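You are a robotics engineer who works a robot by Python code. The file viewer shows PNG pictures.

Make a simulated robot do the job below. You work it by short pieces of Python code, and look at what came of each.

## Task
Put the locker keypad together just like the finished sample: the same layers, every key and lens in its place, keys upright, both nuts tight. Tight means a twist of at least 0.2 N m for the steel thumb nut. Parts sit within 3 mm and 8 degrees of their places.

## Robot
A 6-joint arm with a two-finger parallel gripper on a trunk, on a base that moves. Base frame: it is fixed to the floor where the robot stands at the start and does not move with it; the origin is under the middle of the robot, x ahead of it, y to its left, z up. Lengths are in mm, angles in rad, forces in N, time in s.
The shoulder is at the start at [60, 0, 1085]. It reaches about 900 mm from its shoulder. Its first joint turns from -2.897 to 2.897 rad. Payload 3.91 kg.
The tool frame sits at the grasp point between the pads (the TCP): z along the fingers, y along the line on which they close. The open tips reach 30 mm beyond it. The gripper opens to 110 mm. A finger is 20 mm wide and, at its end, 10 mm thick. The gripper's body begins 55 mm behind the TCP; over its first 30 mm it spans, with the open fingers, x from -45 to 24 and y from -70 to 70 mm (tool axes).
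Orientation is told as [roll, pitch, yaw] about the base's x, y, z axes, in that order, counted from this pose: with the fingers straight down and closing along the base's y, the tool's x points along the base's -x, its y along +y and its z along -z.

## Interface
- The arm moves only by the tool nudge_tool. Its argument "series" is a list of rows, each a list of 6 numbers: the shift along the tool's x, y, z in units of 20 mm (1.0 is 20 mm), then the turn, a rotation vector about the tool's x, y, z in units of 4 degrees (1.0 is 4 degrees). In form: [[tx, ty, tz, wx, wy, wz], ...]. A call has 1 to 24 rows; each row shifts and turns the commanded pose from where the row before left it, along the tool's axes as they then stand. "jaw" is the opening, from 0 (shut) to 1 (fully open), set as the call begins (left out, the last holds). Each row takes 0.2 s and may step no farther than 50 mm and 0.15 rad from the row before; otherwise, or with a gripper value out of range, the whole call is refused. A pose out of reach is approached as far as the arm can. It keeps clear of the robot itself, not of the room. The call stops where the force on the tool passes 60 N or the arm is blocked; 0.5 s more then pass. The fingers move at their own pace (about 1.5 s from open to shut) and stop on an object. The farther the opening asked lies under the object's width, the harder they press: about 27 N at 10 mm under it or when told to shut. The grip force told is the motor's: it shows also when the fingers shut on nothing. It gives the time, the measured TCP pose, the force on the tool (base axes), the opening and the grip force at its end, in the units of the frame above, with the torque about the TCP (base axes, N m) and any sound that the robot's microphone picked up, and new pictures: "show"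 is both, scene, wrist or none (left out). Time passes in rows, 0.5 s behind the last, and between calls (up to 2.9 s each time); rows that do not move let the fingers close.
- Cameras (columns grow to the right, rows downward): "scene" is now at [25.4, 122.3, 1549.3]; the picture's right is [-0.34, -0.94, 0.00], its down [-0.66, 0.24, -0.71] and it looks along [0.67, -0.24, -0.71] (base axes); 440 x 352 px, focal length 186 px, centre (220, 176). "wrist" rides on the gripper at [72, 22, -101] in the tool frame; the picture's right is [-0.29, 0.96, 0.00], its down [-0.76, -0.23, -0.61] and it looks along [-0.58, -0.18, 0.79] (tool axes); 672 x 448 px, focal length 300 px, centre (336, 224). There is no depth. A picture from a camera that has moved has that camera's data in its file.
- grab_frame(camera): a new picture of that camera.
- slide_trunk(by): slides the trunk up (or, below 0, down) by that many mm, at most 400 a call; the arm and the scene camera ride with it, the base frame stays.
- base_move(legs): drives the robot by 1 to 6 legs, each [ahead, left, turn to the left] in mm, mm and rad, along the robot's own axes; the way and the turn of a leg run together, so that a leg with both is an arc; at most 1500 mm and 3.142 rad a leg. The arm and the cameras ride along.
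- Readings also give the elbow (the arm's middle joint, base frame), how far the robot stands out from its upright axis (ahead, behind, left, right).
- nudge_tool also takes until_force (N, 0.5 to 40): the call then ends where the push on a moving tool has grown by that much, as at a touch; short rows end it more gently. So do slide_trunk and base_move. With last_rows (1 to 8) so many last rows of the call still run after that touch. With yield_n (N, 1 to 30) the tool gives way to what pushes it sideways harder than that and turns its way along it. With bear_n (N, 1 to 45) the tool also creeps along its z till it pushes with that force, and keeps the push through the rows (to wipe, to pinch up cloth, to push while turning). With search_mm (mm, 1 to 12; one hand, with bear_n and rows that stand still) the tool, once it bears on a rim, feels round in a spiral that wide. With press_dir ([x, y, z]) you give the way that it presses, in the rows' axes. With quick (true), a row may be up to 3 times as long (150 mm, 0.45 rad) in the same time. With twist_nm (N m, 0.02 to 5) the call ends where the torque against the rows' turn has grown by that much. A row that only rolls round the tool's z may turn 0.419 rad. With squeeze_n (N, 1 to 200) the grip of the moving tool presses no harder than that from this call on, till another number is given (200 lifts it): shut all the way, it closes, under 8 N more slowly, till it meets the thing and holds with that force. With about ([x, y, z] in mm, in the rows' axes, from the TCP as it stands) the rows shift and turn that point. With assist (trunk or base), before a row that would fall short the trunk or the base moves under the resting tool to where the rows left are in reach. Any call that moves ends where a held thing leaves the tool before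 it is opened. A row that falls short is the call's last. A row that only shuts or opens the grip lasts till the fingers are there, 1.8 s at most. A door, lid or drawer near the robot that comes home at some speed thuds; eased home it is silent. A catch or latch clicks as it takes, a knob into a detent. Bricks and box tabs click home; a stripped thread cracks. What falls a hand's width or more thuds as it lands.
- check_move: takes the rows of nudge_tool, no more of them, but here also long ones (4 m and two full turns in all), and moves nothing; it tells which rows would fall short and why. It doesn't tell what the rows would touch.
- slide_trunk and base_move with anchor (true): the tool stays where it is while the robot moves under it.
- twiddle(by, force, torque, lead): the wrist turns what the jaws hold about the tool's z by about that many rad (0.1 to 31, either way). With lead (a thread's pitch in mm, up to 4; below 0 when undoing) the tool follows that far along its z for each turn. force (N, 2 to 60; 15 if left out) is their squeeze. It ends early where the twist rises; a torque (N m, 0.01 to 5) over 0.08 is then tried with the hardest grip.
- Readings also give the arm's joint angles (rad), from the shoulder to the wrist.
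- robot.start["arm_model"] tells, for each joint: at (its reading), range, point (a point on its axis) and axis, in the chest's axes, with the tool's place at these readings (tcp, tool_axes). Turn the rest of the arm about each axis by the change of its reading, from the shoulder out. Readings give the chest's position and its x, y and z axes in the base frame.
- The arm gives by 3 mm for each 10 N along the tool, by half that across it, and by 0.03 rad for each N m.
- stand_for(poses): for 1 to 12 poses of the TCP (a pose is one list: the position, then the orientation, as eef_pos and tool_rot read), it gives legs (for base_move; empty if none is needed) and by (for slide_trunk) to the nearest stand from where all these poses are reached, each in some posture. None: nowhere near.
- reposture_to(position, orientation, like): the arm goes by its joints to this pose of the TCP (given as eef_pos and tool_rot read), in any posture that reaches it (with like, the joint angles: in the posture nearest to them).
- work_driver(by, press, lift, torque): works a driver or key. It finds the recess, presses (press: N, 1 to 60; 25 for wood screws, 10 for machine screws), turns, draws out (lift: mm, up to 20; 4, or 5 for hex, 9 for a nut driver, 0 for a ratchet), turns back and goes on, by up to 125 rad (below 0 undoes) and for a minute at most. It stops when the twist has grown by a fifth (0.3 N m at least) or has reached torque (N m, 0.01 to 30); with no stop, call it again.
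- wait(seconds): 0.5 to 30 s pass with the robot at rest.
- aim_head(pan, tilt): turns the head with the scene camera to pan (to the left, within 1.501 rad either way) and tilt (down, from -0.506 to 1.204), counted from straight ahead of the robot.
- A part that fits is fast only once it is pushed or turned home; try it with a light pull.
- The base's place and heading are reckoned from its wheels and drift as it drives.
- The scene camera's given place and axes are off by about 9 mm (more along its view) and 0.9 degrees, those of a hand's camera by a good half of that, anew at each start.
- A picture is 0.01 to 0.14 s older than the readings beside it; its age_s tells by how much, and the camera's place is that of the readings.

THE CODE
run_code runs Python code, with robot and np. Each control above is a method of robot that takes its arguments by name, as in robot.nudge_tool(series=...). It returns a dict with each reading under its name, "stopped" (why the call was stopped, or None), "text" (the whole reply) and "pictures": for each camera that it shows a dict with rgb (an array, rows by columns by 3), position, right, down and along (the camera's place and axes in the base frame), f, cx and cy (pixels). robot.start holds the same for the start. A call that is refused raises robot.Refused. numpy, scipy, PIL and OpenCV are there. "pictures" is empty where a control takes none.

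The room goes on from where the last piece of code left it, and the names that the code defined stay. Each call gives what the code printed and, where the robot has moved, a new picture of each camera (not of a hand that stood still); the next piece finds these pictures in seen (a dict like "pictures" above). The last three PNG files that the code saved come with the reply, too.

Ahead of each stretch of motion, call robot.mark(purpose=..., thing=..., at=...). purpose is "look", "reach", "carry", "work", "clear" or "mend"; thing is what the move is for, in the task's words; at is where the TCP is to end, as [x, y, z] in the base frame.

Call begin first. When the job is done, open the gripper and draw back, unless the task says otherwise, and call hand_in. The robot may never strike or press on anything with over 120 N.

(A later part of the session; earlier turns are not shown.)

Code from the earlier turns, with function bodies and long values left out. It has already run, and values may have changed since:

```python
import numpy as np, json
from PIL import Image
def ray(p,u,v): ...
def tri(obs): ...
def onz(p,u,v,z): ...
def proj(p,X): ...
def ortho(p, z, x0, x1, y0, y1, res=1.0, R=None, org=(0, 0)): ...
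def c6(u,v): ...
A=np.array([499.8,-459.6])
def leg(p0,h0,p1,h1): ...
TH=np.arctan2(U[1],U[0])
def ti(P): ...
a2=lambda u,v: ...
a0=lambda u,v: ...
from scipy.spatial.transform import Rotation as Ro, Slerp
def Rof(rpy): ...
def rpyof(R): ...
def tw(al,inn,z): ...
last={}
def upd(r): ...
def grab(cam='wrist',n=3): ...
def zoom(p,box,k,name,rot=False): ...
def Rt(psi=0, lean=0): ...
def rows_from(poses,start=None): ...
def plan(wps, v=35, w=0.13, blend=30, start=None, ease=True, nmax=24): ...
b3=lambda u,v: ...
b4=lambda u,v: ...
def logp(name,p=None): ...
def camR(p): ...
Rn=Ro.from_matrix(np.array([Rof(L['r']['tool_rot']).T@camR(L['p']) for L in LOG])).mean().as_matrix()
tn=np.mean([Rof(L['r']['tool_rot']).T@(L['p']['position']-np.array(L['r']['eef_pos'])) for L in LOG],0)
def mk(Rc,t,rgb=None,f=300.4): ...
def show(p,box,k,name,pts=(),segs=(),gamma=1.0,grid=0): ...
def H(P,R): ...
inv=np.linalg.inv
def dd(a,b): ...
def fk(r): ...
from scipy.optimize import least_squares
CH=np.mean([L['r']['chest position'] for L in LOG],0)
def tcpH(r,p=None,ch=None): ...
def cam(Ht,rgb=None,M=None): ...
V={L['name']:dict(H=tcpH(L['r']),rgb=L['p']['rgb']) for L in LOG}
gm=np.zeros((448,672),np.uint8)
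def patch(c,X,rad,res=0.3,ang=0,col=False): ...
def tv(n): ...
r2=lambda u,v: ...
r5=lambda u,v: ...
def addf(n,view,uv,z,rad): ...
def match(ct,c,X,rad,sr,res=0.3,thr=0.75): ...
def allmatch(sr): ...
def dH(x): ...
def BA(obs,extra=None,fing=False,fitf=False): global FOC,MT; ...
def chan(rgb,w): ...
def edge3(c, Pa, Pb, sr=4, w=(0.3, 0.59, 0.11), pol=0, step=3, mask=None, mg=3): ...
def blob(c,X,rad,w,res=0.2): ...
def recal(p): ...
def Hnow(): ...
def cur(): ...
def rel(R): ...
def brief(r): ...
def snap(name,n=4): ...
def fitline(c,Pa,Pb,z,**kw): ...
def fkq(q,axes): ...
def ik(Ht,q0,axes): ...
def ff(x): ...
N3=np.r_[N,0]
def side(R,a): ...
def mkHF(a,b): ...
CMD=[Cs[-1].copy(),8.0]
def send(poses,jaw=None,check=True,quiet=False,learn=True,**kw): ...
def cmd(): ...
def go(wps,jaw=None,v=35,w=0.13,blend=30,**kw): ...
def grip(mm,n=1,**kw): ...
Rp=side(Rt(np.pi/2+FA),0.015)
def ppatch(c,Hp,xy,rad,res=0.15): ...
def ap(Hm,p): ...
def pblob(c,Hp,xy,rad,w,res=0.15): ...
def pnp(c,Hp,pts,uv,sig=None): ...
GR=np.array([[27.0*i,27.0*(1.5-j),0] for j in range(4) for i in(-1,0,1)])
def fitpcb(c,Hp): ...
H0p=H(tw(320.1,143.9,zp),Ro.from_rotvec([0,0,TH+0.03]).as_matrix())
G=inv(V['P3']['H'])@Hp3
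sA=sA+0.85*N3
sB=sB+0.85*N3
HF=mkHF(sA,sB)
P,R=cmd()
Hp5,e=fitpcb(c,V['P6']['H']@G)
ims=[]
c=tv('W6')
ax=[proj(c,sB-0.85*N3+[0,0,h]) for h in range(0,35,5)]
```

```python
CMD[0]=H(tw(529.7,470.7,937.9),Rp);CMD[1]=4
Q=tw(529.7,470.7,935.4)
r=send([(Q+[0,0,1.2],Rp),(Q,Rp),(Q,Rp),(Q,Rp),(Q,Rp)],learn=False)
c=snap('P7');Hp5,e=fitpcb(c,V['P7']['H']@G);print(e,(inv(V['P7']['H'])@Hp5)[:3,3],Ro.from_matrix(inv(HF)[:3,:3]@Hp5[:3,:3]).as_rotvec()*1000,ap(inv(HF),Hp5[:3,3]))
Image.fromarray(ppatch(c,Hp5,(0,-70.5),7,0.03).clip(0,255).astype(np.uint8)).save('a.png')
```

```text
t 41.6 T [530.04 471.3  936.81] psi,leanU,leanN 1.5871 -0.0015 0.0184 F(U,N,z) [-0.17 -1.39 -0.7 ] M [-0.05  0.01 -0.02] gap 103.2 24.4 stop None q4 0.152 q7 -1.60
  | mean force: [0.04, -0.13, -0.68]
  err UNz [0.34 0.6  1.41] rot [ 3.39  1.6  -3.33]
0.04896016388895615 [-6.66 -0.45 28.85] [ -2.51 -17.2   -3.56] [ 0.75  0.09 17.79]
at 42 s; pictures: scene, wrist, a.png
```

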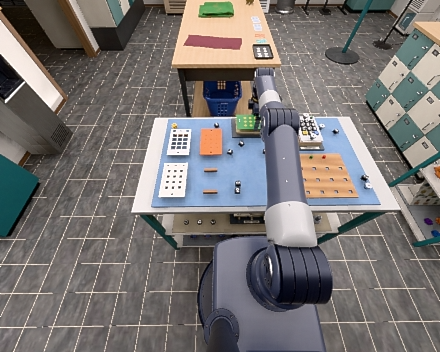

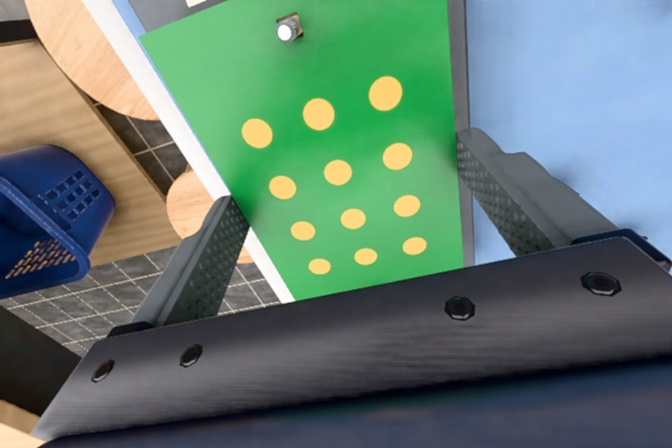

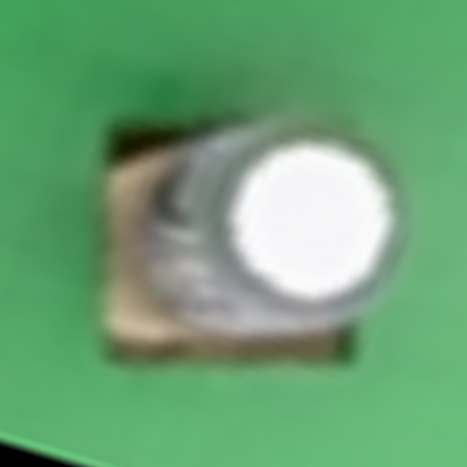

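```python
for vn in('W7','P3','P4','P5','P6','P7'):
    c=tv(vn);o=[]
    for nm,a,b,z in(('plate near edge',(500,401.5),(570,403),870.4),('table far edge',(570,570),(615,571),860)):
        e=edge3(c,tw(*a,z),tw(*b,z),sr=6,mask=gm*0 if vn!='W7' else gm);X=np.array([ti(onz(c,u,v,z))[:2] for u,v in e])
        o.append((nm,len(X),np.median(X[:,1]-0.02*(X[:,0]-523)).round(2) if len(X) else None))
    r_=V[vn].get('r');print(vn,o, None if r_ is None else (r_['joint angles'],ti(np.array(r_['eef_pos'])),r_['tool_rot']))
a=Image.fromarray(ortho(tv('P3'),870.4,430,640,340,640,0.3,R=TH,org=A));b=Image.fromarray(ortho(tv('P7'),870.4,430,640,340,640,0.3,R=TH,org=A))
cc=Image.new('RGB',(1000,1400));cc.paste(a,(0,0));cc.paste(b,(0,700));cc.save('a.png')
```

```text
W7 [('plate near edge', 35, np.float64(400.73)), ('table far edge', 14, np.float64(564.67))] None
P3 [('plate near edge', 43, np.float64(402.58)), ('table far edge', 32, np.float64(567.47))] ([0.024, 1.461, 0.0, 0.131, 0.002, 1.531, -1.599], array([529.99, 472.79, 954.7 ]), [-0.018, 0.0, -2.93])
P4 [('plate near edge', 45, np.float64(401.89)), ('table far edge', 12, np.float64(565.74))] ([0.023, 1.456, 0.0, 0.178, 0.002, 1.489, -1.599], array([529.49, 470.24, 943.1 ]), [-0.018, 0.001, -2.928])
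P5 [('plate near edge', 45, np.float64(402.82)), ('table far edge', 35, np.float64(566.56))] ([0.023, 1.473, 0.0, 0.157, 0.002, 1.494, -1.597], array([529.99, 471.26, 937.4 ]), [-0.016, -0.002, -2.928])
P6 [('plate near edge', 44, np.float64(402.17)), ('table far edge', 36, np.float64(565.94))] ([0.023, 1.475, 0.0, 0.155, 0.002, 1.496, -1.597], array([528.01, 471.04, 937.1 ]), [-0.016, -0.001, -2.928])
P7 [('plate near edge', 44, np.float64(402.93)), ('table far edge', 36, np.float64(567.48))] ([0.023, 1.478, 0.0, 0.152, 0.002, 1.492, -1.597], array([529.23, 471.  , 935.9 ]), [-0.016, -0.001, -2.928])
at 42 s; pictures: a.png
```

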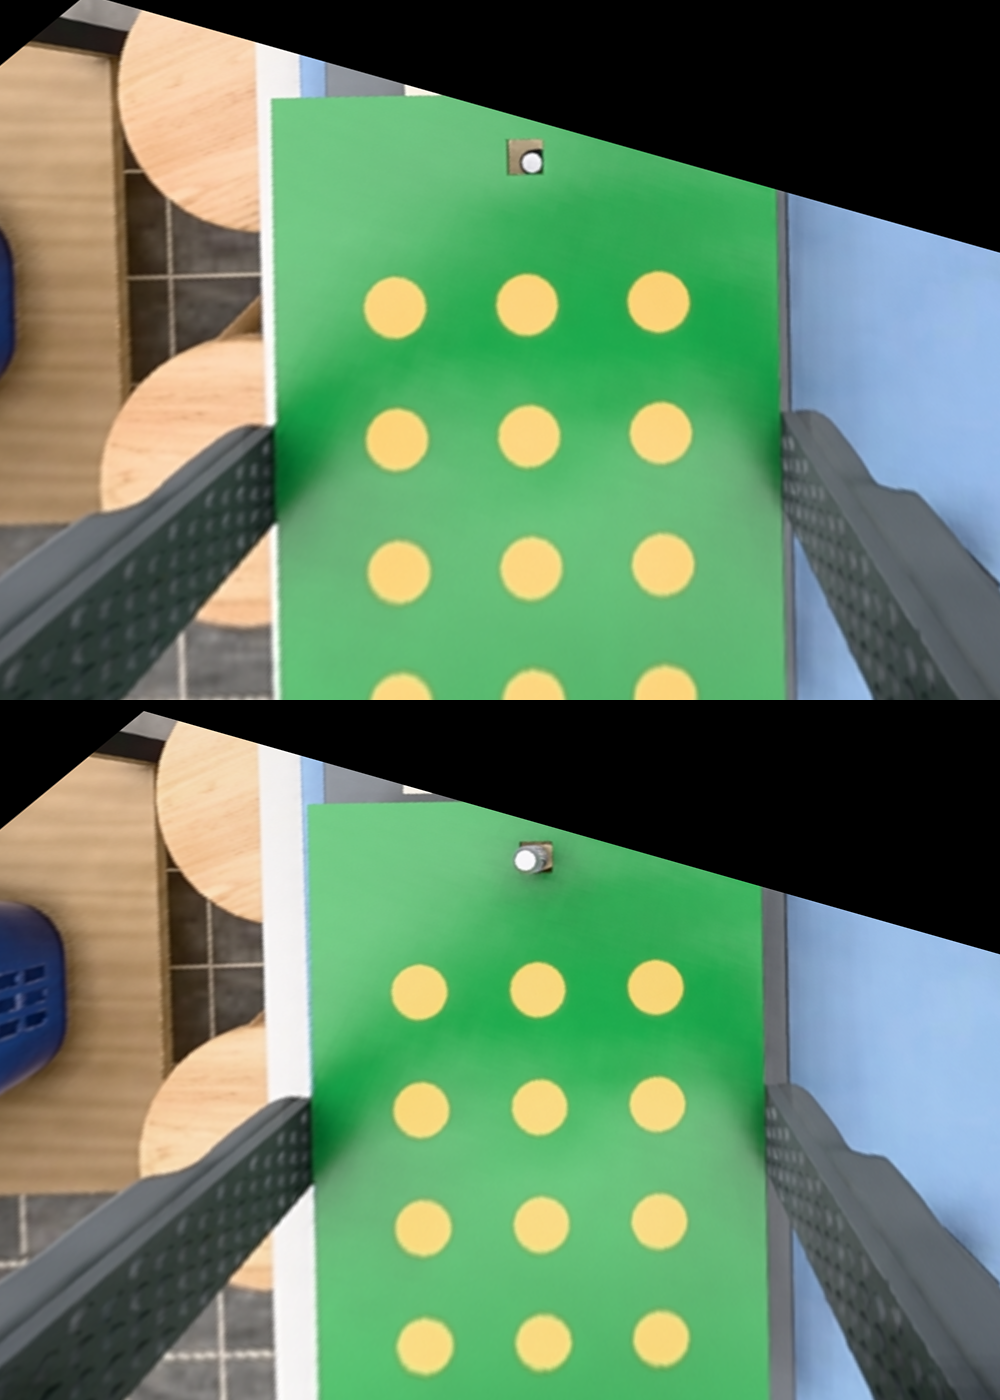

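```python
def readH(r): return H(np.array(r['eef_pos'],float),Rof(r['tool_rot']))
def fuse(Hs,w):
    w=np.array(w,float);w/=w.sum()
    return H(sum(k*h[:3,3] for k,h in zip(w,Hs)),Ro.from_matrix(np.array([h[:3,:3] for h in Hs])).mean(weights=w).as_matrix())
CHs=[]
def Hnow(p=None):
    ch=CH.copy();ch[2]=0.5*last['chest position'][2]+0.5*(1128.7-(last['trunk travel left (down, up)'][1]-20))
    if p is None: p=robot.grab_frame(camera='wrist')['pictures']['wrist']
    return fuse([tcpH(last,ch=ch),readH(last),H(p['position'],camR(p))@inv(H(tn,Rn))],[1,1,1.2])
print(ti(Hnow()[:3,3]),ti(cmd()[0]))
r=go([(tw(529.7,471.0,921.3),Rp)],v=4,until_force=20)
c=snap('P8');Hp5,e=fitpcb(c,V['P8']['H']@G);print(e,(inv(V['P8']['H'])@Hp5)[:3,3],Ro.from_matrix(inv(HF)[:3,:3]@Hp5[:3,:3]).as_rotvec()*1000,ap(inv(HF),Hp5[:3,3]))
```

```text
[529.72 471.19 936.12] [529.7 470.7 935.4]
t 43.1 T [529.76 470.92 920.67] psi,leanU,leanN 1.5893 -0.0018 0.0173 F(U,N,z) [ 0.49  0.92 -0.1 ] M [0.04 0.   0.03] gap 103.2 24.6 stop None q4 0.166 q7 -1.60
  err UNz [ 0.06 -0.08 -0.63] rot [ 2.3   1.81 -1.12]
0.04932720764098212 [-6.66 -0.45 28.85] [ -2.31 -16.2   -1.36] [0.33 0.38 1.65]
at 43 s; pictures: scene, wrist
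```

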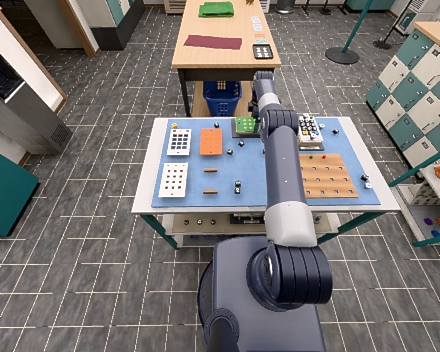

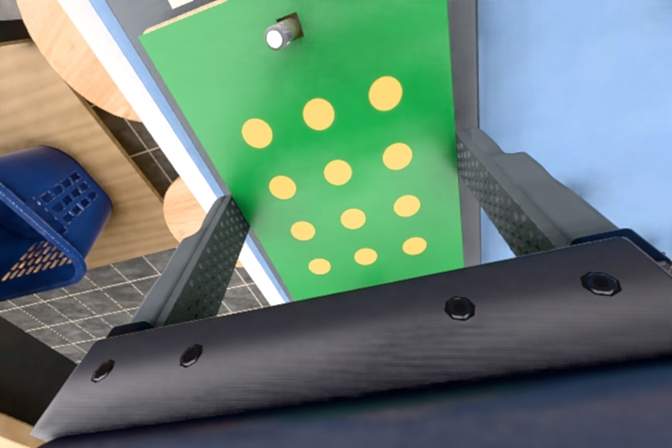

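```python
robot.mark(purpose="clear",thing="green circuit board",at=[*tw(529,465,965)])
r=grip(110,quiet=True)
c=snap('P9');Hp5,e=fitpcb(c,V['P9']['H']@G);print(e,Ro.from_matrix(inv(HF)[:3,:3]@Hp5[:3,:3]).as_rotvec()*1000,ap(inv(HF),Hp5[:3,3]))
robot.mark(purpose="reach",thing="orange rubber mat",at=[*tw(313.5,357.5,905)])
P,R=cmd()
r=go([(P+[0,0,25],R),(tw(520,460,975),R),(tw(330,365,975),Rt(0.15)),(tw(313.5,357.5,935),Rt(0.025))],v=35,blend=20)
c=snap('O1');show(c,(120,0,560,320),3,'a.png')
```

```text
0.04040541261082575 [-1.92 -0.51 -1.18] [ 0.81  0.85 -0.6 ]
t 47.4 T [312.76 359.35 935.87] psi,leanU,leanN 0.0226 -0.0016 -0.0004 F(U,N,z) [0.84 0.14 0.2 ] M [0.01 0.03 0.01] gap 110.3 0.0 stop None q4 0.799 q7 0.32
  err UNz [-0.74  1.85  0.87] rot [-0.36  1.64 -2.43]
at 47 s; pictures: scene, wrist, a.png
```

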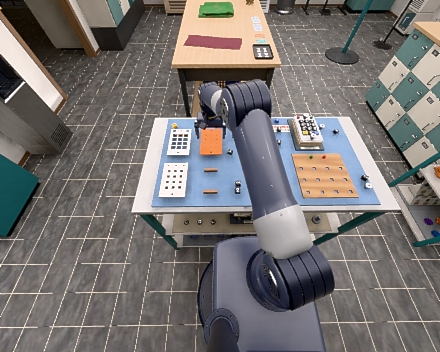

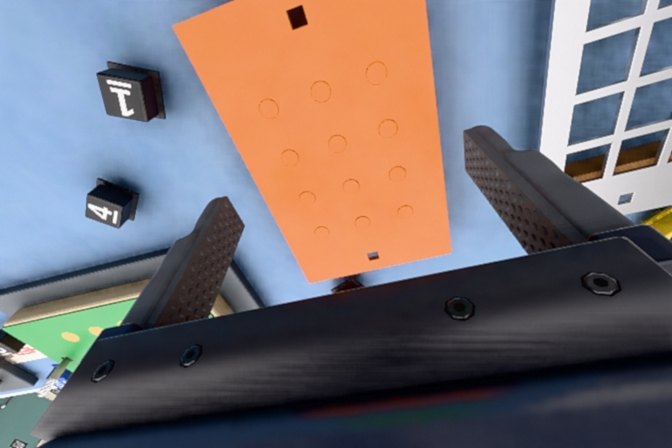

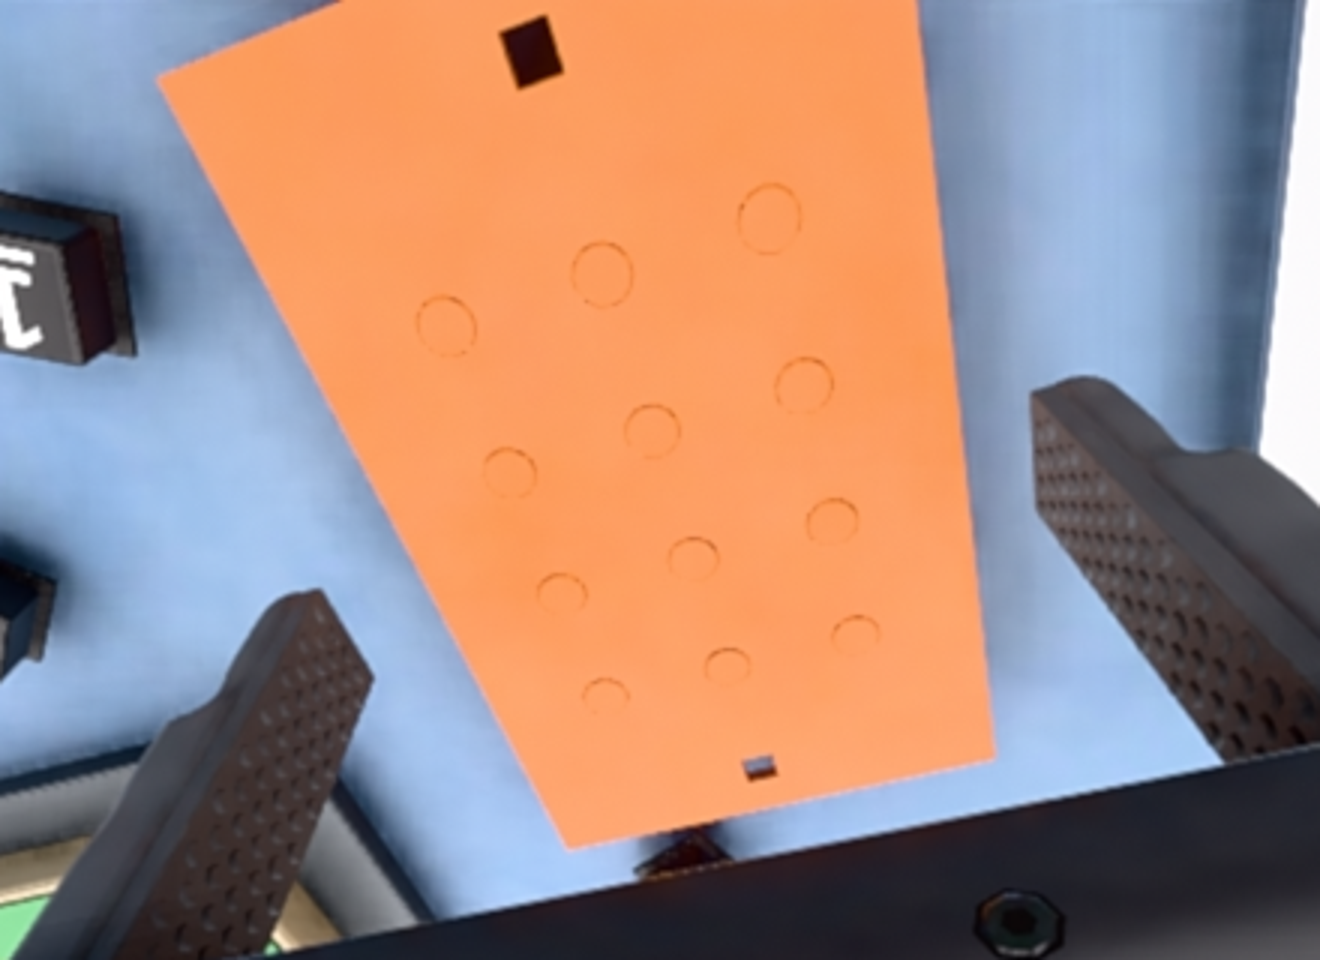

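```python
def toplane(c,Hp,uv):
    out=[]
    for u,v in uv:
        o,d=ray(c,u,v);t=((Hp[:3,3]-o)@Hp[:3,2])/(d@Hp[:3,2]);out.append(ap(inv(Hp),o+t*d))
    return np.array(out).reshape(-1,3)
def sq(cx,cy,h,m=0.8): return [((cx-h+m,cy-h,0),(cx+h-m,cy-h,0)),((cx+h,cy-h+m,0),(cx+h,cy+h-m,0)),((cx+h-m,cy+h,0),(cx-h+m,cy+h,0)),((cx-h,cy+h-m,0),(cx-h,cy-h+m,0))]
def meas(c,Hp,segs,**kw):
    for a,b in segs:
        e=edge3(c,ap(Hp,a),ap(Hp,b),**kw);X=toplane(c,Hp,e);k=0 if a[0]==b[0] else 1
        print(a,b,len(X),np.median(X[:,k]).round(2) if len(X) else None,X[:,k].std().round(2) if len(X) else None)
c=tv('P1');Hp1,e=fitpcb(c,H0p);print(ti(Hp1[:3,3]))
meas(c,Hp1,[((-51.8,-70,0),(-51.8,70,0)),((51.8,-70,0),(51.8,70,0)),((20,-83,0),(48,-83,0))],sr=6,w=(0,-1,1))
meas(c,Hp1,sq(0,-70.7,3.7),sr=4,step=2)
c=tv('W9');Hp1,e=fitpcb(c,H0p);print(ti(Hp1[:3,3]))
meas(c,Hp1,[((-51.8,-70,0),(-51.8,70,0)),((51.8,-70,0),(51.8,70,0)),((-30,-83,0),(48,-83,0)),((-45,83,0),(48,83,0))],sr=6,w=(0,-1,1))
meas(c,Hp1,sq(0,-70.7,3.7)+sq(0,70.7,3.7),sr=3,step=2)
```

```text
[319.85 144.86 875.71]
(-51.8, -70, 0) (-51.8, 70, 0) 85 -51.86 0.05
(51.8, -70, 0) (51.8, 70, 0) 84 51.58 0.06
(20, -83, 0) (48, -83, 0) 24 -83.77 0.02
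(-2.9000000000000004, -74.4, 0) (2.9000000000000004, -74.4, 0) 8 -74.31 0.01
(3.7, -73.60000000000001, 0) (3.7, -67.8, 0) 10 3.44 0.03
(2.9000000000000004, -67.0, 0) (-2.9000000000000004, -67.0, 0) 8 -67.23 0.02
(-3.7, -67.8, 0) (-3.7, -73.60000000000001, 0) 10 -3.66 0.02
[320.19 144.23 875.68]
(-51.8, -70, 0) (-51.8, 70, 0) 64 -51.93 0.03
(51.8, -70, 0) (51.8, 70, 0) 59 51.64 0.04
(-30, -83, 0) (48, -83, 0) 33 -83.85 0.04
(-45, 83, 0) (48, 83, 0) 35 83.77 0.04
(-2.9000000000000004, -74.4, 0) (2.9000000000000004, -74.4, 0) 5 -74.21 0.03
(3.7, -73.60000000000001, 0) (3.7, -67.8, 0) 6 3.32 0.04
(2.9000000000000004, -67.0, 0) (-2.9000000000000004, -67.0, 0) 5 -67.31 0.04
(-3.7, -67.8, 0) (-3.7, -73.60000000000001, 0) 6 -3.53 0.02
(-2.9000000000000004, 67.0, 0) (2.9000000000000004, 67.0, 0) 4 67.3 0.04
(3.7, 67.8, 0) (3.7, 73.60000000000001, 0) 3 3.63 0.03
(2.9000000000000004, 74.4, 0) (-2.9000000000000004, 74.4, 0) 4 74.64 0.03
(-3.7, 73.60000000000001, 0) (-3.7, 67.8, 0) 3 -3.71 0.05
at 47 s; pictures: none, as the robot has not moved
```

```python
def fitedges(c,Hp,groups,sig=(20,20,20,30,30,100),iters=(6,3,2),verbose=False):
    H0_=Hp.copy();x=np.zeros(6)
    for sr in iters:
        E=[]
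        for segs,kw in groups:
            for a,b in segs:
                k=dict(kw);k['sr']=min(sr,k.get('sr',99));e=edge3(c,ap(Hp,a),ap(Hp,b),**k)
                if len(e): E.append((np.array(a,float),np.array(b,float),e))
        def f(x):
            Hq=H0_@dH(x);o=[]
            for a,b,e in E:
                pa,pb=proj(c,ap(Hq,a)),proj(c,ap(Hq,b));t=(pb-pa)/np.linalg.norm(pb-pa);o.append((e-pa)@np.array([-t[1],t[0]])/0.25)
            return np.r_[np.concatenate(o),x/np.array(sig)]
        x=least_squares(f,x,loss='soft_l1').x;Hp=H0_@dH(x)
    r_=f(x)[:-6]*0.25
    if verbose:
        i=0
        for a,b,e in E: print(a,b,len(e),np.median(r_[i:i+len(e)]).round(2));i+=len(e)
    return Hp,float(np.median(np.abs(r_))),len(r_)
def pr(Hp,ref=None):
    if ref is None:
        rv=Ro.from_matrix(Ro.from_rotvec([0,0,-TH]).as_matrix()@Hp[:3,:3]);return f"{ti(Hp[:3,3])} rot {rv.as_euler('xyz')*1000}"
    M=inv(ref)@Hp;return f"{M[:3,3]} rot {Ro.from_matrix(M[:3,:3]).as_euler('xyz')*1000}"
def HT(al,inn,z,a): return H(tw(al,inn,z),Ro.from_rotvec([0,0,TH+a]).as_matrix())
OUT=[((-51.75,-80,0),(-51.75,80,0)),((51.75,-80,0),(51.75,80,0)),((-48,-83.8,0),(48,-83.8,0)),((-48,83.8,0),(48,83.8,0))]
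c=tv('O1')
Ho,e,n=fitedges(c,HT(313.5,363.5,877.5,0.025),[(OUT,dict(w=(1,0,-1))),(sq(0,-70.8,3.55),dict(step=2,sr=4))],iters=(9,3,2),verbose=True);print(pr(Ho),e,n)
```

```text
[-51.75 -80.     0.  ] [-51.75  80.     0.  ] 82 -0.02
[ 51.75 -80.     0.  ] [51.75 80.    0.  ] 93 -0.01
[-48.  -83.8   0. ] [ 48.  -83.8   0. ] 17 0.02
[-48.   83.8   0. ] [48.  83.8  0. ] 46 0.04
[ -2.75 -74.35   0.  ] [  2.75 -74.35   0.  ] 7 -0.38
[  3.55 -73.55   0.  ] [  3.55 -68.05   0.  ] 8 -0.16
[  2.75 -67.25   0.  ] [ -2.75 -67.25   0.  ] 7 -0.24
[ -3.55 -68.05   0.  ] [ -3.55 -73.55   0.  ] 9 -0.38
[312.43 364.22 877.76] rot [-0.05 -3.21 29.53] 0.05018360250932199 269
at 47 s; pictures: none, as the robot has not moved
```

```python
Pg=ap(Ho,[0,-6.5,26.2]);Rg=Rt(0.0295)
r=go([(Pg+[0,0,12],Rg),(Pg,Rg)],v=10,blend=3,until_force=8)
assert not r['stopped']
r=grip(94)
c=snap('O2');GO_=[(OUT[:3],dict(w=(1,0,-1))),(sq(0,-70.8,3.6),dict(step=2,sr=4))]
Ho2,e,n=fitedges(c,Ho,GO_);G=inv(V['O2']['H'])@Ho2;print(pr(Ho2),e,n,G[:3,3])
def toolfor(Hobj,G): 
    M=Hobj@inv(G);return M[:3,3],M[:3,:3]
def fx(x,y,z,ry=0,rz=0): return HF@H(np.array([x,y,z],float),Ro.from_rotvec([0,ry,rz]).as_matrix())
HF=H(HF[:3,3]+np.array([0,0,888.0-890.2]),HF[:3,:3])@dH(np.array([0.5,0.5,0,0,0,-1.]))
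Pp,Rp=toolfor(fx(0,0,42,-0.025),G);print(ti(Pp),rel(Rp))
robot.mark(purpose="carry",thing="orange rubber mat",at=[*(Pp-[0,0,35])])
P,R=cmd()
r=go([(P+[0,0,62],R),(tw(490,452,972),side(Rt(np.pi/2*0.93),0.02)),(Pp,Rp)],v=30,blend=25)
c=snap('O3');Ho3,e,n=fitedges(c,V['O3']['H']@G,[(OUT[:3],dict(w=(1,-0.5,-0.5)))],iters=(3,2));print(pr(Ho3,HF),e,n,(inv(V['O3']['H'])@Ho3)[:3,3])
Image.fromarray(ppatch(c,V['O3']['H']@G,(0,-70.8),8,0.025).clip(0,255).astype(np.uint8)).save('a.png')
```

```text
t 49.2 T [311.43 357.76 903.78] psi,leanU,leanN 0.0327 -0.0020 -0.0016 F(U,N,z) [-0.02 -0.1  -1.1 ] M [ 0.04 -0.01  0.03] gap 110.3 0.0 stop None q4 0.801 q7 0.31
  err UNz [-1.11  0.04 -0.18] rot [-1.62  1.99  3.19]
t 49.8 T [311.7  357.82 903.71] psi,leanU,leanN 0.0321 -0.0007 -0.0016 F(U,N,z) [-0.37  0.18  0.8 ] M [-0.01 -0.01  0.  ] gap 103.4 25.0 stop None q4 0.801 q7 0.31
  | mean force: [0.12, -0.19, -0.24]
  err UNz [-0.68  0.09 -0.22] rot [-1.4   0.38  2.14]
[311.82 363.6  877.14] rot [-1.75  2.2  29.65] 0.06283381889273983 234 [-5.82 -0.33 26.56]
[528.76 471.01 956.54] [ 1.59 -0.    0.03]
t 53.8 T [529.08 472.59 957.28] psi,leanU,leanN 1.5911 0.0006 0.0291 F(U,N,z) [-0.33 -0.14 -1.4 ] M [-0.02  0.   -0.02] gap 103.3 24.5 stop None q4 0.159 q7 -1.60
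  err UNz [0.32 1.58 0.74] rot [ 2.59 -1.22 -0.73]
[ 2.94 -0.4  44.53] rot [ 1.06 41.55 -1.91] 0.12118107004908345 193 [-5.79 -1.67 24.81]
at 54 s; pictures: scene, wrist, a.png
```

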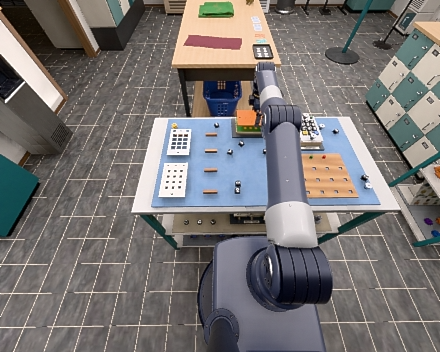

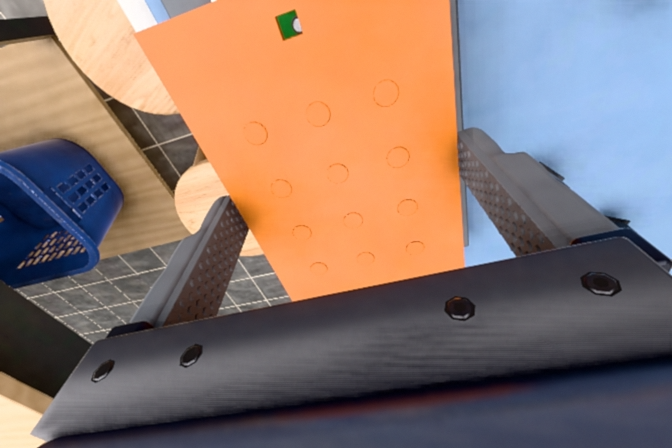

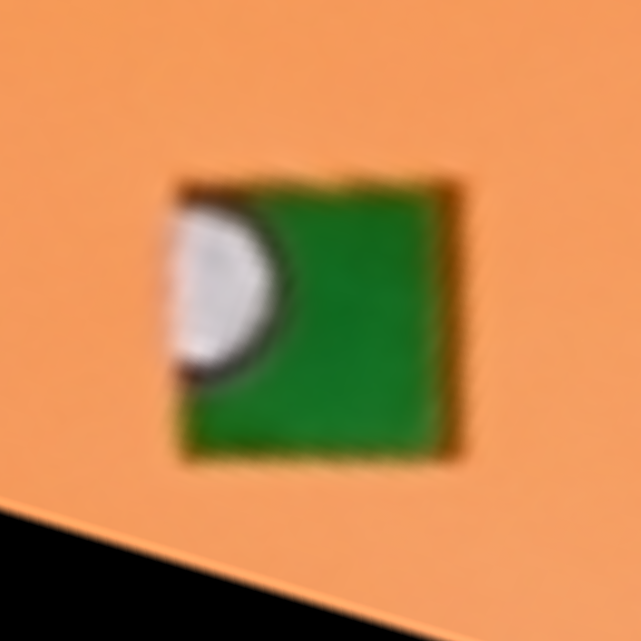

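```python
r=go([(tw(527.9,470.9,952),Rp),(tw(527.9,470.9,943),Rp)],v=3,blend=1,until_force=3.5)
c=snap('O4');Image.fromarray(ppatch(c,V['O4']['H']@G,(0,-70.8),8,0.025).clip(0,255).astype(np.uint8)).save('a.png');print(pr(V['O4']['H']@G,HF))
```

```text
t 55.2 T [528.79 470.73 942.88] psi,leanU,leanN 1.5895 0.0003 0.0280 F(U,N,z) [ 0.12 -0.43 -1.3 ] M [-0.01 -0.01 -0.02] gap 103.3 24.7 stop None q4 0.201 q7 -1.60
  err UNz [ 0.89 -0.17 -0.12] rot [ 1.53 -0.89 -2.32]
[-0.22 -0.05 28.33] rot [ -0.92 -26.51  -2.3 ]
at 55 s; pictures: scene, wrist, a.png
```

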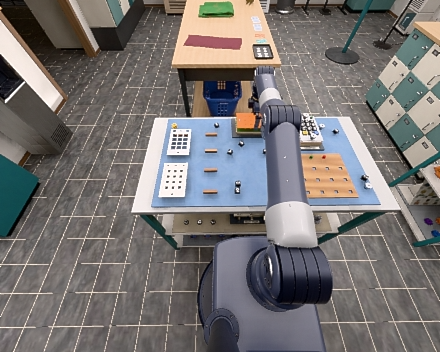

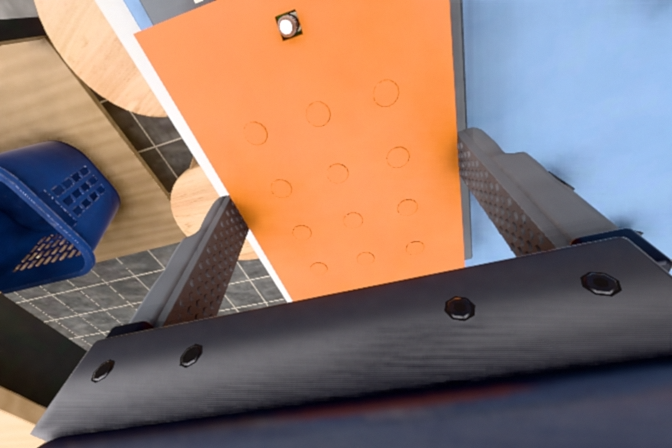

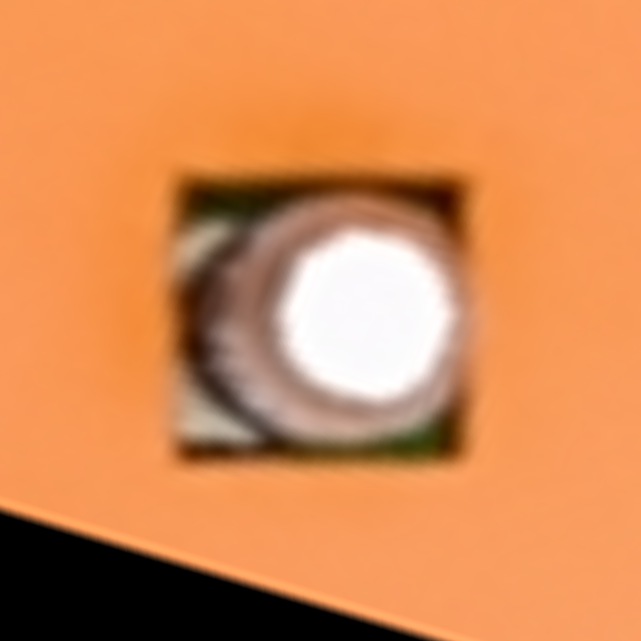

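```python
P,R=cmd()
r=go([(tw(528.2,471.2,938),Rp),(tw(528.2,471.2,921.3),Rp)],v=4,blend=1,until_force=20)
assert not r['stopped']
robot.mark(purpose="clear",thing="orange rubber mat",at=[*tw(528,465,965)])
r=grip(110,quiet=True)
c=snap('O5');Image.fromarray(c['rgb']).save('b.png')
Hq,e,n=fitedges(c,fx(0,0,5.2),[(OUT[:2],dict(w=(1,-0.5,-0.5)))]+[(OUT[2:3],dict(w=(0,1,0)))],sig=(5,5,5,1,1,20),iters=(4,2));print(pr(Hq,HF),e,n)
robot.mark(purpose="reach",thing="white guide plate",at=[*tw(163,134,905)])
P,R=cmd()
r=go([(P+[0,0,25],R),(tw(515,455,975),R),(tw(200,170,985),Rt(0.2)),(tw(164,134,945),Rt(0.028))],v=40,blend=25)
c=snap('G1');show(c,(120,0,560,320),3,'a.png')
```

```text
t 56.9 T [528.38 471.48 922.02] psi,leanU,leanN 1.5897 -0.0005 0.0257 F(U,N,z) [-0.55  0.82  3.7 ] M [-0.18 -0.    0.  ] gap 103.3 24.7 stop None q4 0.182 q7 -1.60
  err UNz [0.18 0.28 0.72] rot [-0.77 -0.04 -2.11]
[ 0.5  -0.14  5.24] rot [ 1.44  0.07 -0.56] 0.06946790935735256 205
t 61.7 T [164.58 133.96 944.37] psi,leanU,leanN 0.0264 0.0033 -0.0018 F(U,N,z) [-0.47 -0.31  0.5 ] M [-0.01 -0.03  0.05] gap 110.3 0.1 stop None q4 1.351 q7 0.76
  err UNz [ 0.58 -0.04 -0.63] rot [-1.82 -3.32 -1.62]
at 62 s; pictures: scene, wrist, b.png, a.png
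```

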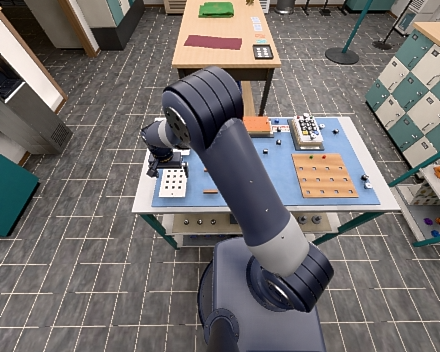

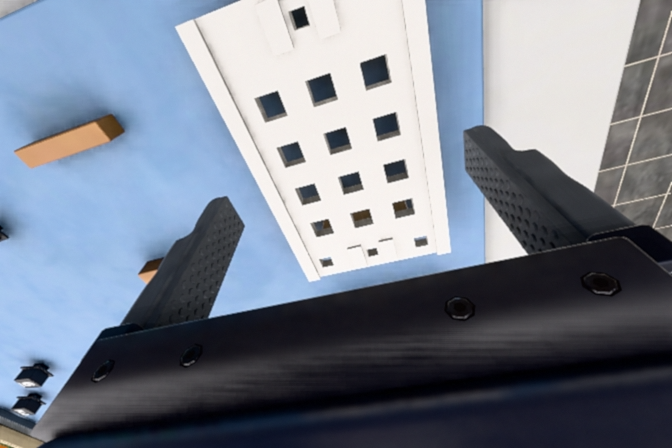

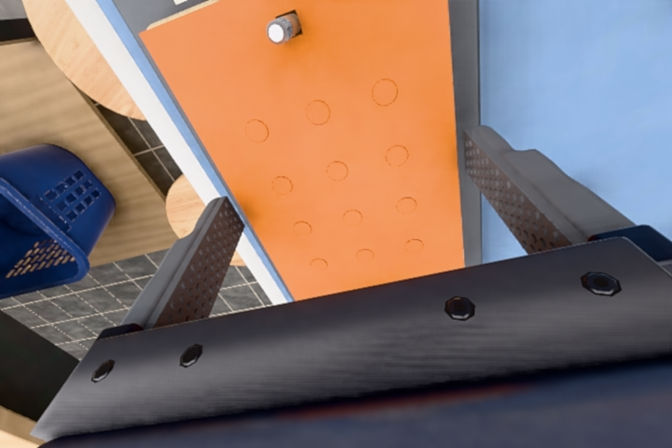

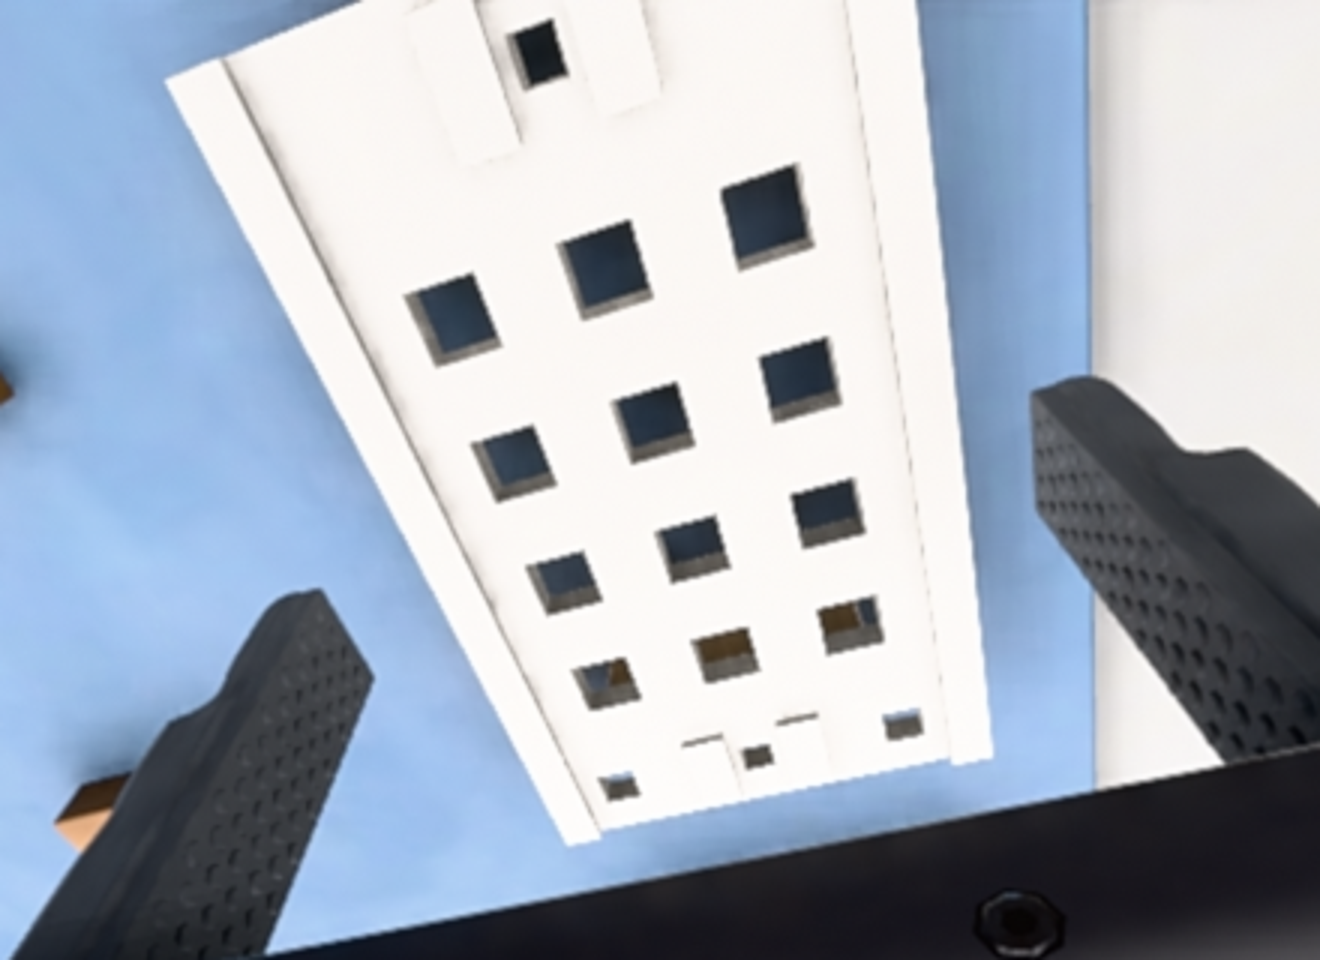

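```python
c=tv('G1')
def holes(h,m=1.2,sel=range(12)): return [s_ for k in sel for s_ in sq(GR[k,0],GR[k,1],h,m)]
r3=lambda u,v:(120+u/3,v/3)
uv=np.array([r3(852,625),r3(727,655),r3(606,684),r3(828,513),r3(694,548),r3(563,582),r3(799,378),r3(654,421),r3(513,463),r3(767,215),r3(605,269),r3(452,320)])
Hg,e=pnp(c,HT(163,140,881,0.028),GR,uv,sig=(50,50,50,3,3,100));print(pr(Hg),e)
# white outside, dark inside: the sign of the step picks the top edge
meas(c,Hg,sq(0,-40.5,6.2,1.5),sr=4,step=2,pol=1)
meas(c,Hg,sq(0,-40.5,6.2,1.5),sr=4,step=2,pol=-1)
```

```text
[164.68 139.03 881.13] rot [ 1.09 -0.36 31.93] 0.2513079201299027
(-4.7, -46.7, 0) (4.7, -46.7, 0) 10 -46.2 0.01
(6.2, -45.2, 0) (6.2, -35.8, 0) 11 6.22 0.02
(4.7, -34.3, 0) (-4.7, -34.3, 0) 10 -33.66 0.01
(-6.2, -35.8, 0) (-6.2, -45.2, 0) 11 -6.22 0.03
(-4.7, -46.7, 0) (4.7, -46.7, 0) 0 None None
(6.2, -45.2, 0) (6.2, -35.8, 0) 0 None None
(4.7, -34.3, 0) (-4.7, -34.3, 0) 0 None None
(-6.2, -35.8, 0) (-6.2, -45.2, 0) 0 None None
at 62 s; pictures: none, as the robot has not moved
```

```python
GG=[(holes(6.24,1.5),dict(step=2,sr=2.5,pol=1))]
Hg,e,n=fitedges(c,Hg@dH(np.array([0,0.5,0,0,0,0])),GG,iters=(2.5,2,2));print(pr(Hg),e,n)
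meas(c,Hg,sq(0,-70.8,3.6)+sq(-34,70.8,4.5,1.5)+sq(34,70.8,4.5,1.5),sr=3,step=1.5,pol=1)
Hr_=Hg@dH(np.array([0,0,2.6,0,0,0]));meas(c,Hr_,OUT[:2],sr=4)
ga=Ro.from_matrix(Hg[:3,:3]).as_euler('xyz')[2]-TH
Pg=ap(Hg,[0,-6.5,24.0]);Rg=Rt(ga);print(ti(Pg),ga)
r=go([(Pg+[0,0,16],Rg),(Pg,Rg)],v=10,blend=3,until_force=8)
assert not r['stopped']
r=grip(94)
c=snap('G2');Hg2,e,n=fitedges(c,Hg,GG,iters=(2.5,2.5,2));G=inv(V['G2']['H'])@Hg2;print(pr(Hg2),e,n,G[:3,3])
Pp,Rp=toolfor(fx(0,0,45,-0.025),G);print(ti(Pp),rel(Rp))
robot.mark(purpose="carry",thing="white guide plate",at=[*(Pp-[0,0,32])])
P,R=cmd()
r=go([(P+[0,0,62],R),(tw(480,440,975),side(Rt(np.pi/2*0.93),0.02)),(Pp,Rp)],v=32,blend=25)
c=snap('G3');Hg3,e,n=fitedges(c,V['G3']['H']@G,GG,iters=(2.5,2));G=inv(V['G3']['H'])@Hg3;print(pr(Hg3,HF),e,n,G[:3,3])
Image.fromarray(ppatch(c,Hg3,(0,-70.8),8,0.025).clip(0,255).astype(np.uint8)).save('a.png')
```

```text
[164.77 139.67 880.74] rot [-1.25 -0.44 30.34] 0.11558989892215438 418
(-2.8, -74.39999999999999, 0) (2.8, -74.39999999999999, 0) 9 -74.55 0.03
(3.6, -73.6, 0) (3.6, -68.0, 0) 11 3.61 0.04
(2.8, -67.2, 0) (-2.8, -67.2, 0) 9 -67.76 0.05
(-3.6, -68.0, 0) (-3.6, -73.6, 0) 11 -3.46 0.04
(-37.0, 66.3, 0) (-31.0, 66.3, 0) 7 67.18 0.13
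(-29.5, 67.8, 0) (-29.5, 73.8, 0) 5 -29.86 0.08
(-31.0, 75.3, 0) (-37.0, 75.3, 0) 6 75.13 0.09
(-38.5, 73.8, 0) (-38.5, 67.8, 0) 5 -38.06 0.04
(31.0, 66.3, 0) (37.0, 66.3, 0) 6 67.32 0.37
(38.5, 67.8, 0) (38.5, 73.8, 0) 5 38.09 0.12
(37.0, 75.3, 0) (31.0, 75.3, 0) 6 75.02 0.1
(29.5, 73.8, 0) (29.5, 67.8, 0) 5 29.95 0.06
(-51.75, -80, 0) (-51.75, 80, 0) 81 -52.27 0.06
(51.75, -80, 0) (51.75, 80, 0) 91 52.24 0.05
[164.96 133.2  904.75] 0.030341155911214307
t 63.8 T [165.25 132.12 905.06] psi,leanU,leanN 0.0280 0.0032 -0.0016 F(U,N,z) [-0.76 -0.26  0.  ] M [-0.04  0.01  0.  ] gap 110.3 0.0 stop None q4 1.360 q7 0.76
  err UNz [ 0.29 -1.09  0.31] rot [-1.57 -3.22 -2.38]
t 64.3 T [165.33 132.26 905.49] psi,leanU,leanN 0.0285 -0.0059 -0.0033 F(U,N,z) [-0.98  0.19  2.5 ] M [ 0.06 -0.09  0.06] gap 103.7 26.3 stop None q4 1.363 q7 0.75
  | mean force: [-0.4, 0.03, 0.66]
  err UNz [ 0.34 -0.81  0.7 ] rot [-3.14  6.29 -1.56]
[165.36 139.5  880.87] rot [-5.3   1.22 28.7 ] 0.11777766817854819 487 [-7.32 -0.38 24.6 ]
[530.3  471.17 957.57] [ 1.59 -0.    0.02]
t 68.7 T [530.27 470.61 957.66] psi,leanU,leanN 1.5912 -0.0008 0.0265 F(U,N,z) [-0.35 -0.24 -0.9 ] M [-0.02 -0.01  0.01] gap 103.7 26.3 stop None q4 0.188 q7 -1.60
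  err UNz [-0.04 -0.56  0.08] rot [ 6.31 -1.78  1.98]
[-0.41  0.1  44.89] rot [  0.39 -31.05   2.5 ] 0.09207853904774504 487 [-7.41 -0.39 24.79]
at 69 s; pictures: scene, wrist, a.png
```

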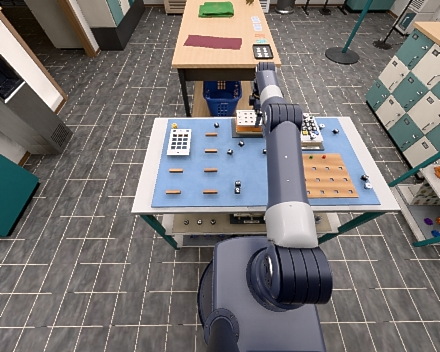

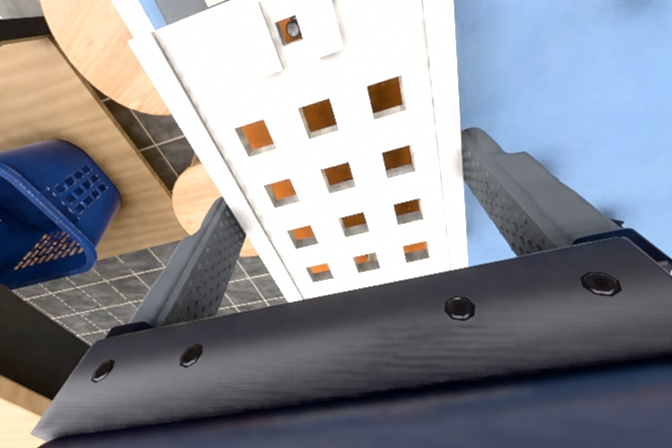

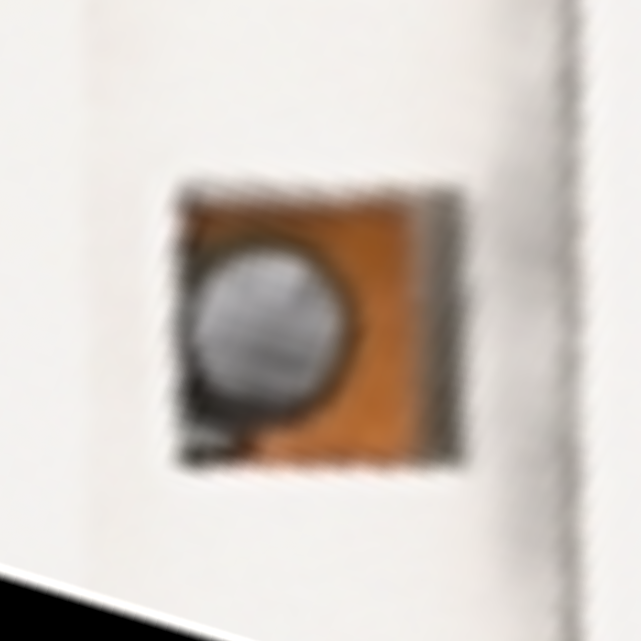

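```python
Rp2=Ro.from_rotvec([0,0,-0.001]).as_matrix()@side(Rp,-0.003)
r=go([(tw(530.0,471.5,954),Rp2),(tw(530.0,471.5,944),Rp2)],v=3,blend=1,until_force=3.5)
c=snap('G4');Hg4,e,n=fitedges(c,V['G4']['H']@G,GG,iters=(2.5,2));print(pr(Hg4,HF),e,n,(inv(V['G4']['H'])@Hg4)[:3,3])
Image.fromarray(ppatch(c,Hg4,(0,-70.8),8,0.025).clip(0,255).astype(np.uint8)).save('a.png')
```

```text
t 70.7 T [530.24 472.22 942.98] psi,leanU,leanN 1.5889 -0.0062 0.0159 F(U,N,z) [ 0.32 -1.49 -0.7 ] M [-0.04 -0.03 -0.06] gap 103.7 26.2 stop None q4 0.131 q7 -1.60
  err UNz [ 0.24  0.72 -1.02] rot [-1.25  3.65  0.7 ]
[ 0.93  0.2  30.32] rot [  4.97 -20.54  -0.1 ] 0.0968512964948059 487 [-7.39 -0.37 24.71]
at 71 s; pictures: scene, wrist, a.png
```

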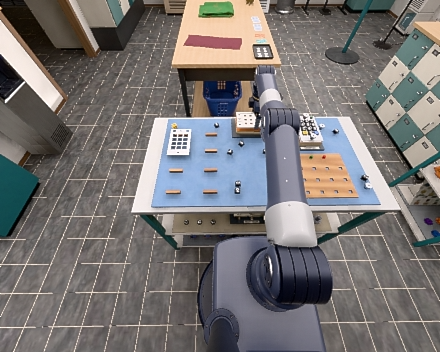

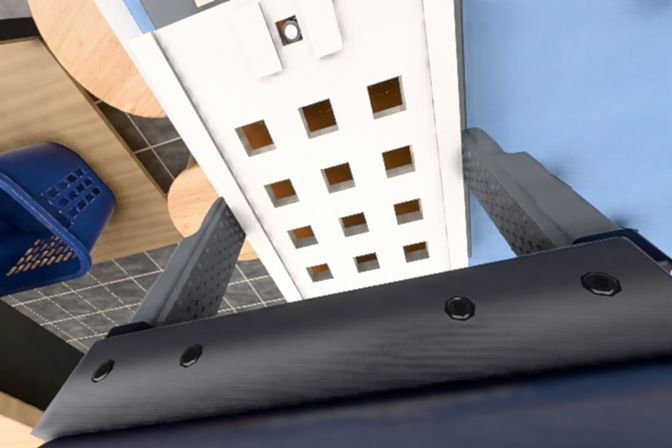

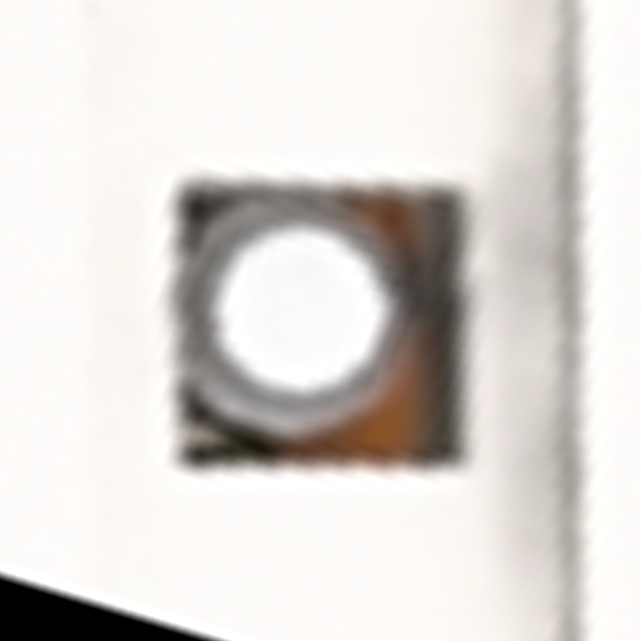

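```python
r=go([(tw(529.9,471.1,940),Rp2),(tw(529.9,471.1,926.2),Rp2)],v=4,blend=1,until_force=20)
assert not r['stopped']
robot.mark(purpose="clear",thing="white guide plate",at=[*tw(528,465,965)])
r=grip(110)
c=snap('G5');Hg5,e,n=fitedges(c,fx(0.3,0,12.2),GG,iters=(2.5,2.5,2));print(pr(Hg5,HF),pr(Hg5),e,n)
c=tv('P1')
top=np.array([(51.5,142),(86.5,130),(116.5,168),(83,178.5)]);fl=np.array([(63,129),(105,115.5),(137.5,159)]);cb=np.array([(100.5,122.5),(128.5,158)])
def f(x):
    al,inn,a,w,b,h,w2=x;Hk=HT(al,inn,879.5,a)
    T=ap(Hk,[[w/2,-w/2,-.5],[-w/2,-w/2,-.5],[-w/2,w/2,-.5],[w/2,w/2,-.5]]);F_=ap(Hk,[[b/2,-b/2,-h],[-b/2,-b/2,-h],[-b/2,b/2,-h]]);C_=ap(Hk,[[-w2/2,-w2/2,-h],[-w2/2,w2/2,-h]])
    return np.r_[(proj(c,T)-top).ravel(),(proj(c,F_)-fl).ravel(),(proj(c,C_)-cb).ravel()]
so=least_squares(f,[434,95,0,18,23,11,18]);print(so.x,so.fun)
show(tv('G1'),(0,350,70,425),14,'a.png',grid=10,gamma=0.6);show(tv('W9'),(295,270,340,305),20,'b.png',grid=5,gamma=0.6);show(tv('W5'),(380,225,430,270),20,'c.png',grid=5,gamma=0.6)
```

```text
t 72.2 T [529.29 471.   927.27] psi,leanU,leanN 1.5905 -0.0014 0.0148 F(U,N,z) [ 1.33 -0.47  0.  ] M [-0.05 -0.12 -0.02] gap 103.7 25.9 stop None q4 0.154 q7 -1.60
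  err UNz [-0.61 -0.1   1.07] rot [-2.39 -1.17  2.24]
t 72.7 T [528.51 471.19 926.22] psi,leanU,leanN 1.5918 -0.0001 0.0135 F(U,N,z) [0.37 0.33 0.  ] M [ 0.01 -0.01  0.03] gap 110.4 0.1 stop None q4 0.143 q7 -1.60
  | mean force: [0.48, -0.04, -0.09]
  err UNz [-1.32  0.1  -0.11] rot [-3.43 -2.33  3.31]
[-0.17  1.09 13.18] rot [-1.69  0.    2.6 ] [521.82 471.72 901.18] rot [  -1.69    0.   1591.99] 0.0909679960400952 487
[434.    95.04   0.02  19.15  23.52  12.5   18.17] [-0.29 -0.21 -0.41  0.25  0.04  0.24  0.64 -0.43 -0.29  0.13 -1.56 -0.09 -0.74  1.21  2.35  0.01  0.31 -1.13]
at 73 s; pictures: scene, wrist, a.png, b.png, c.png
```

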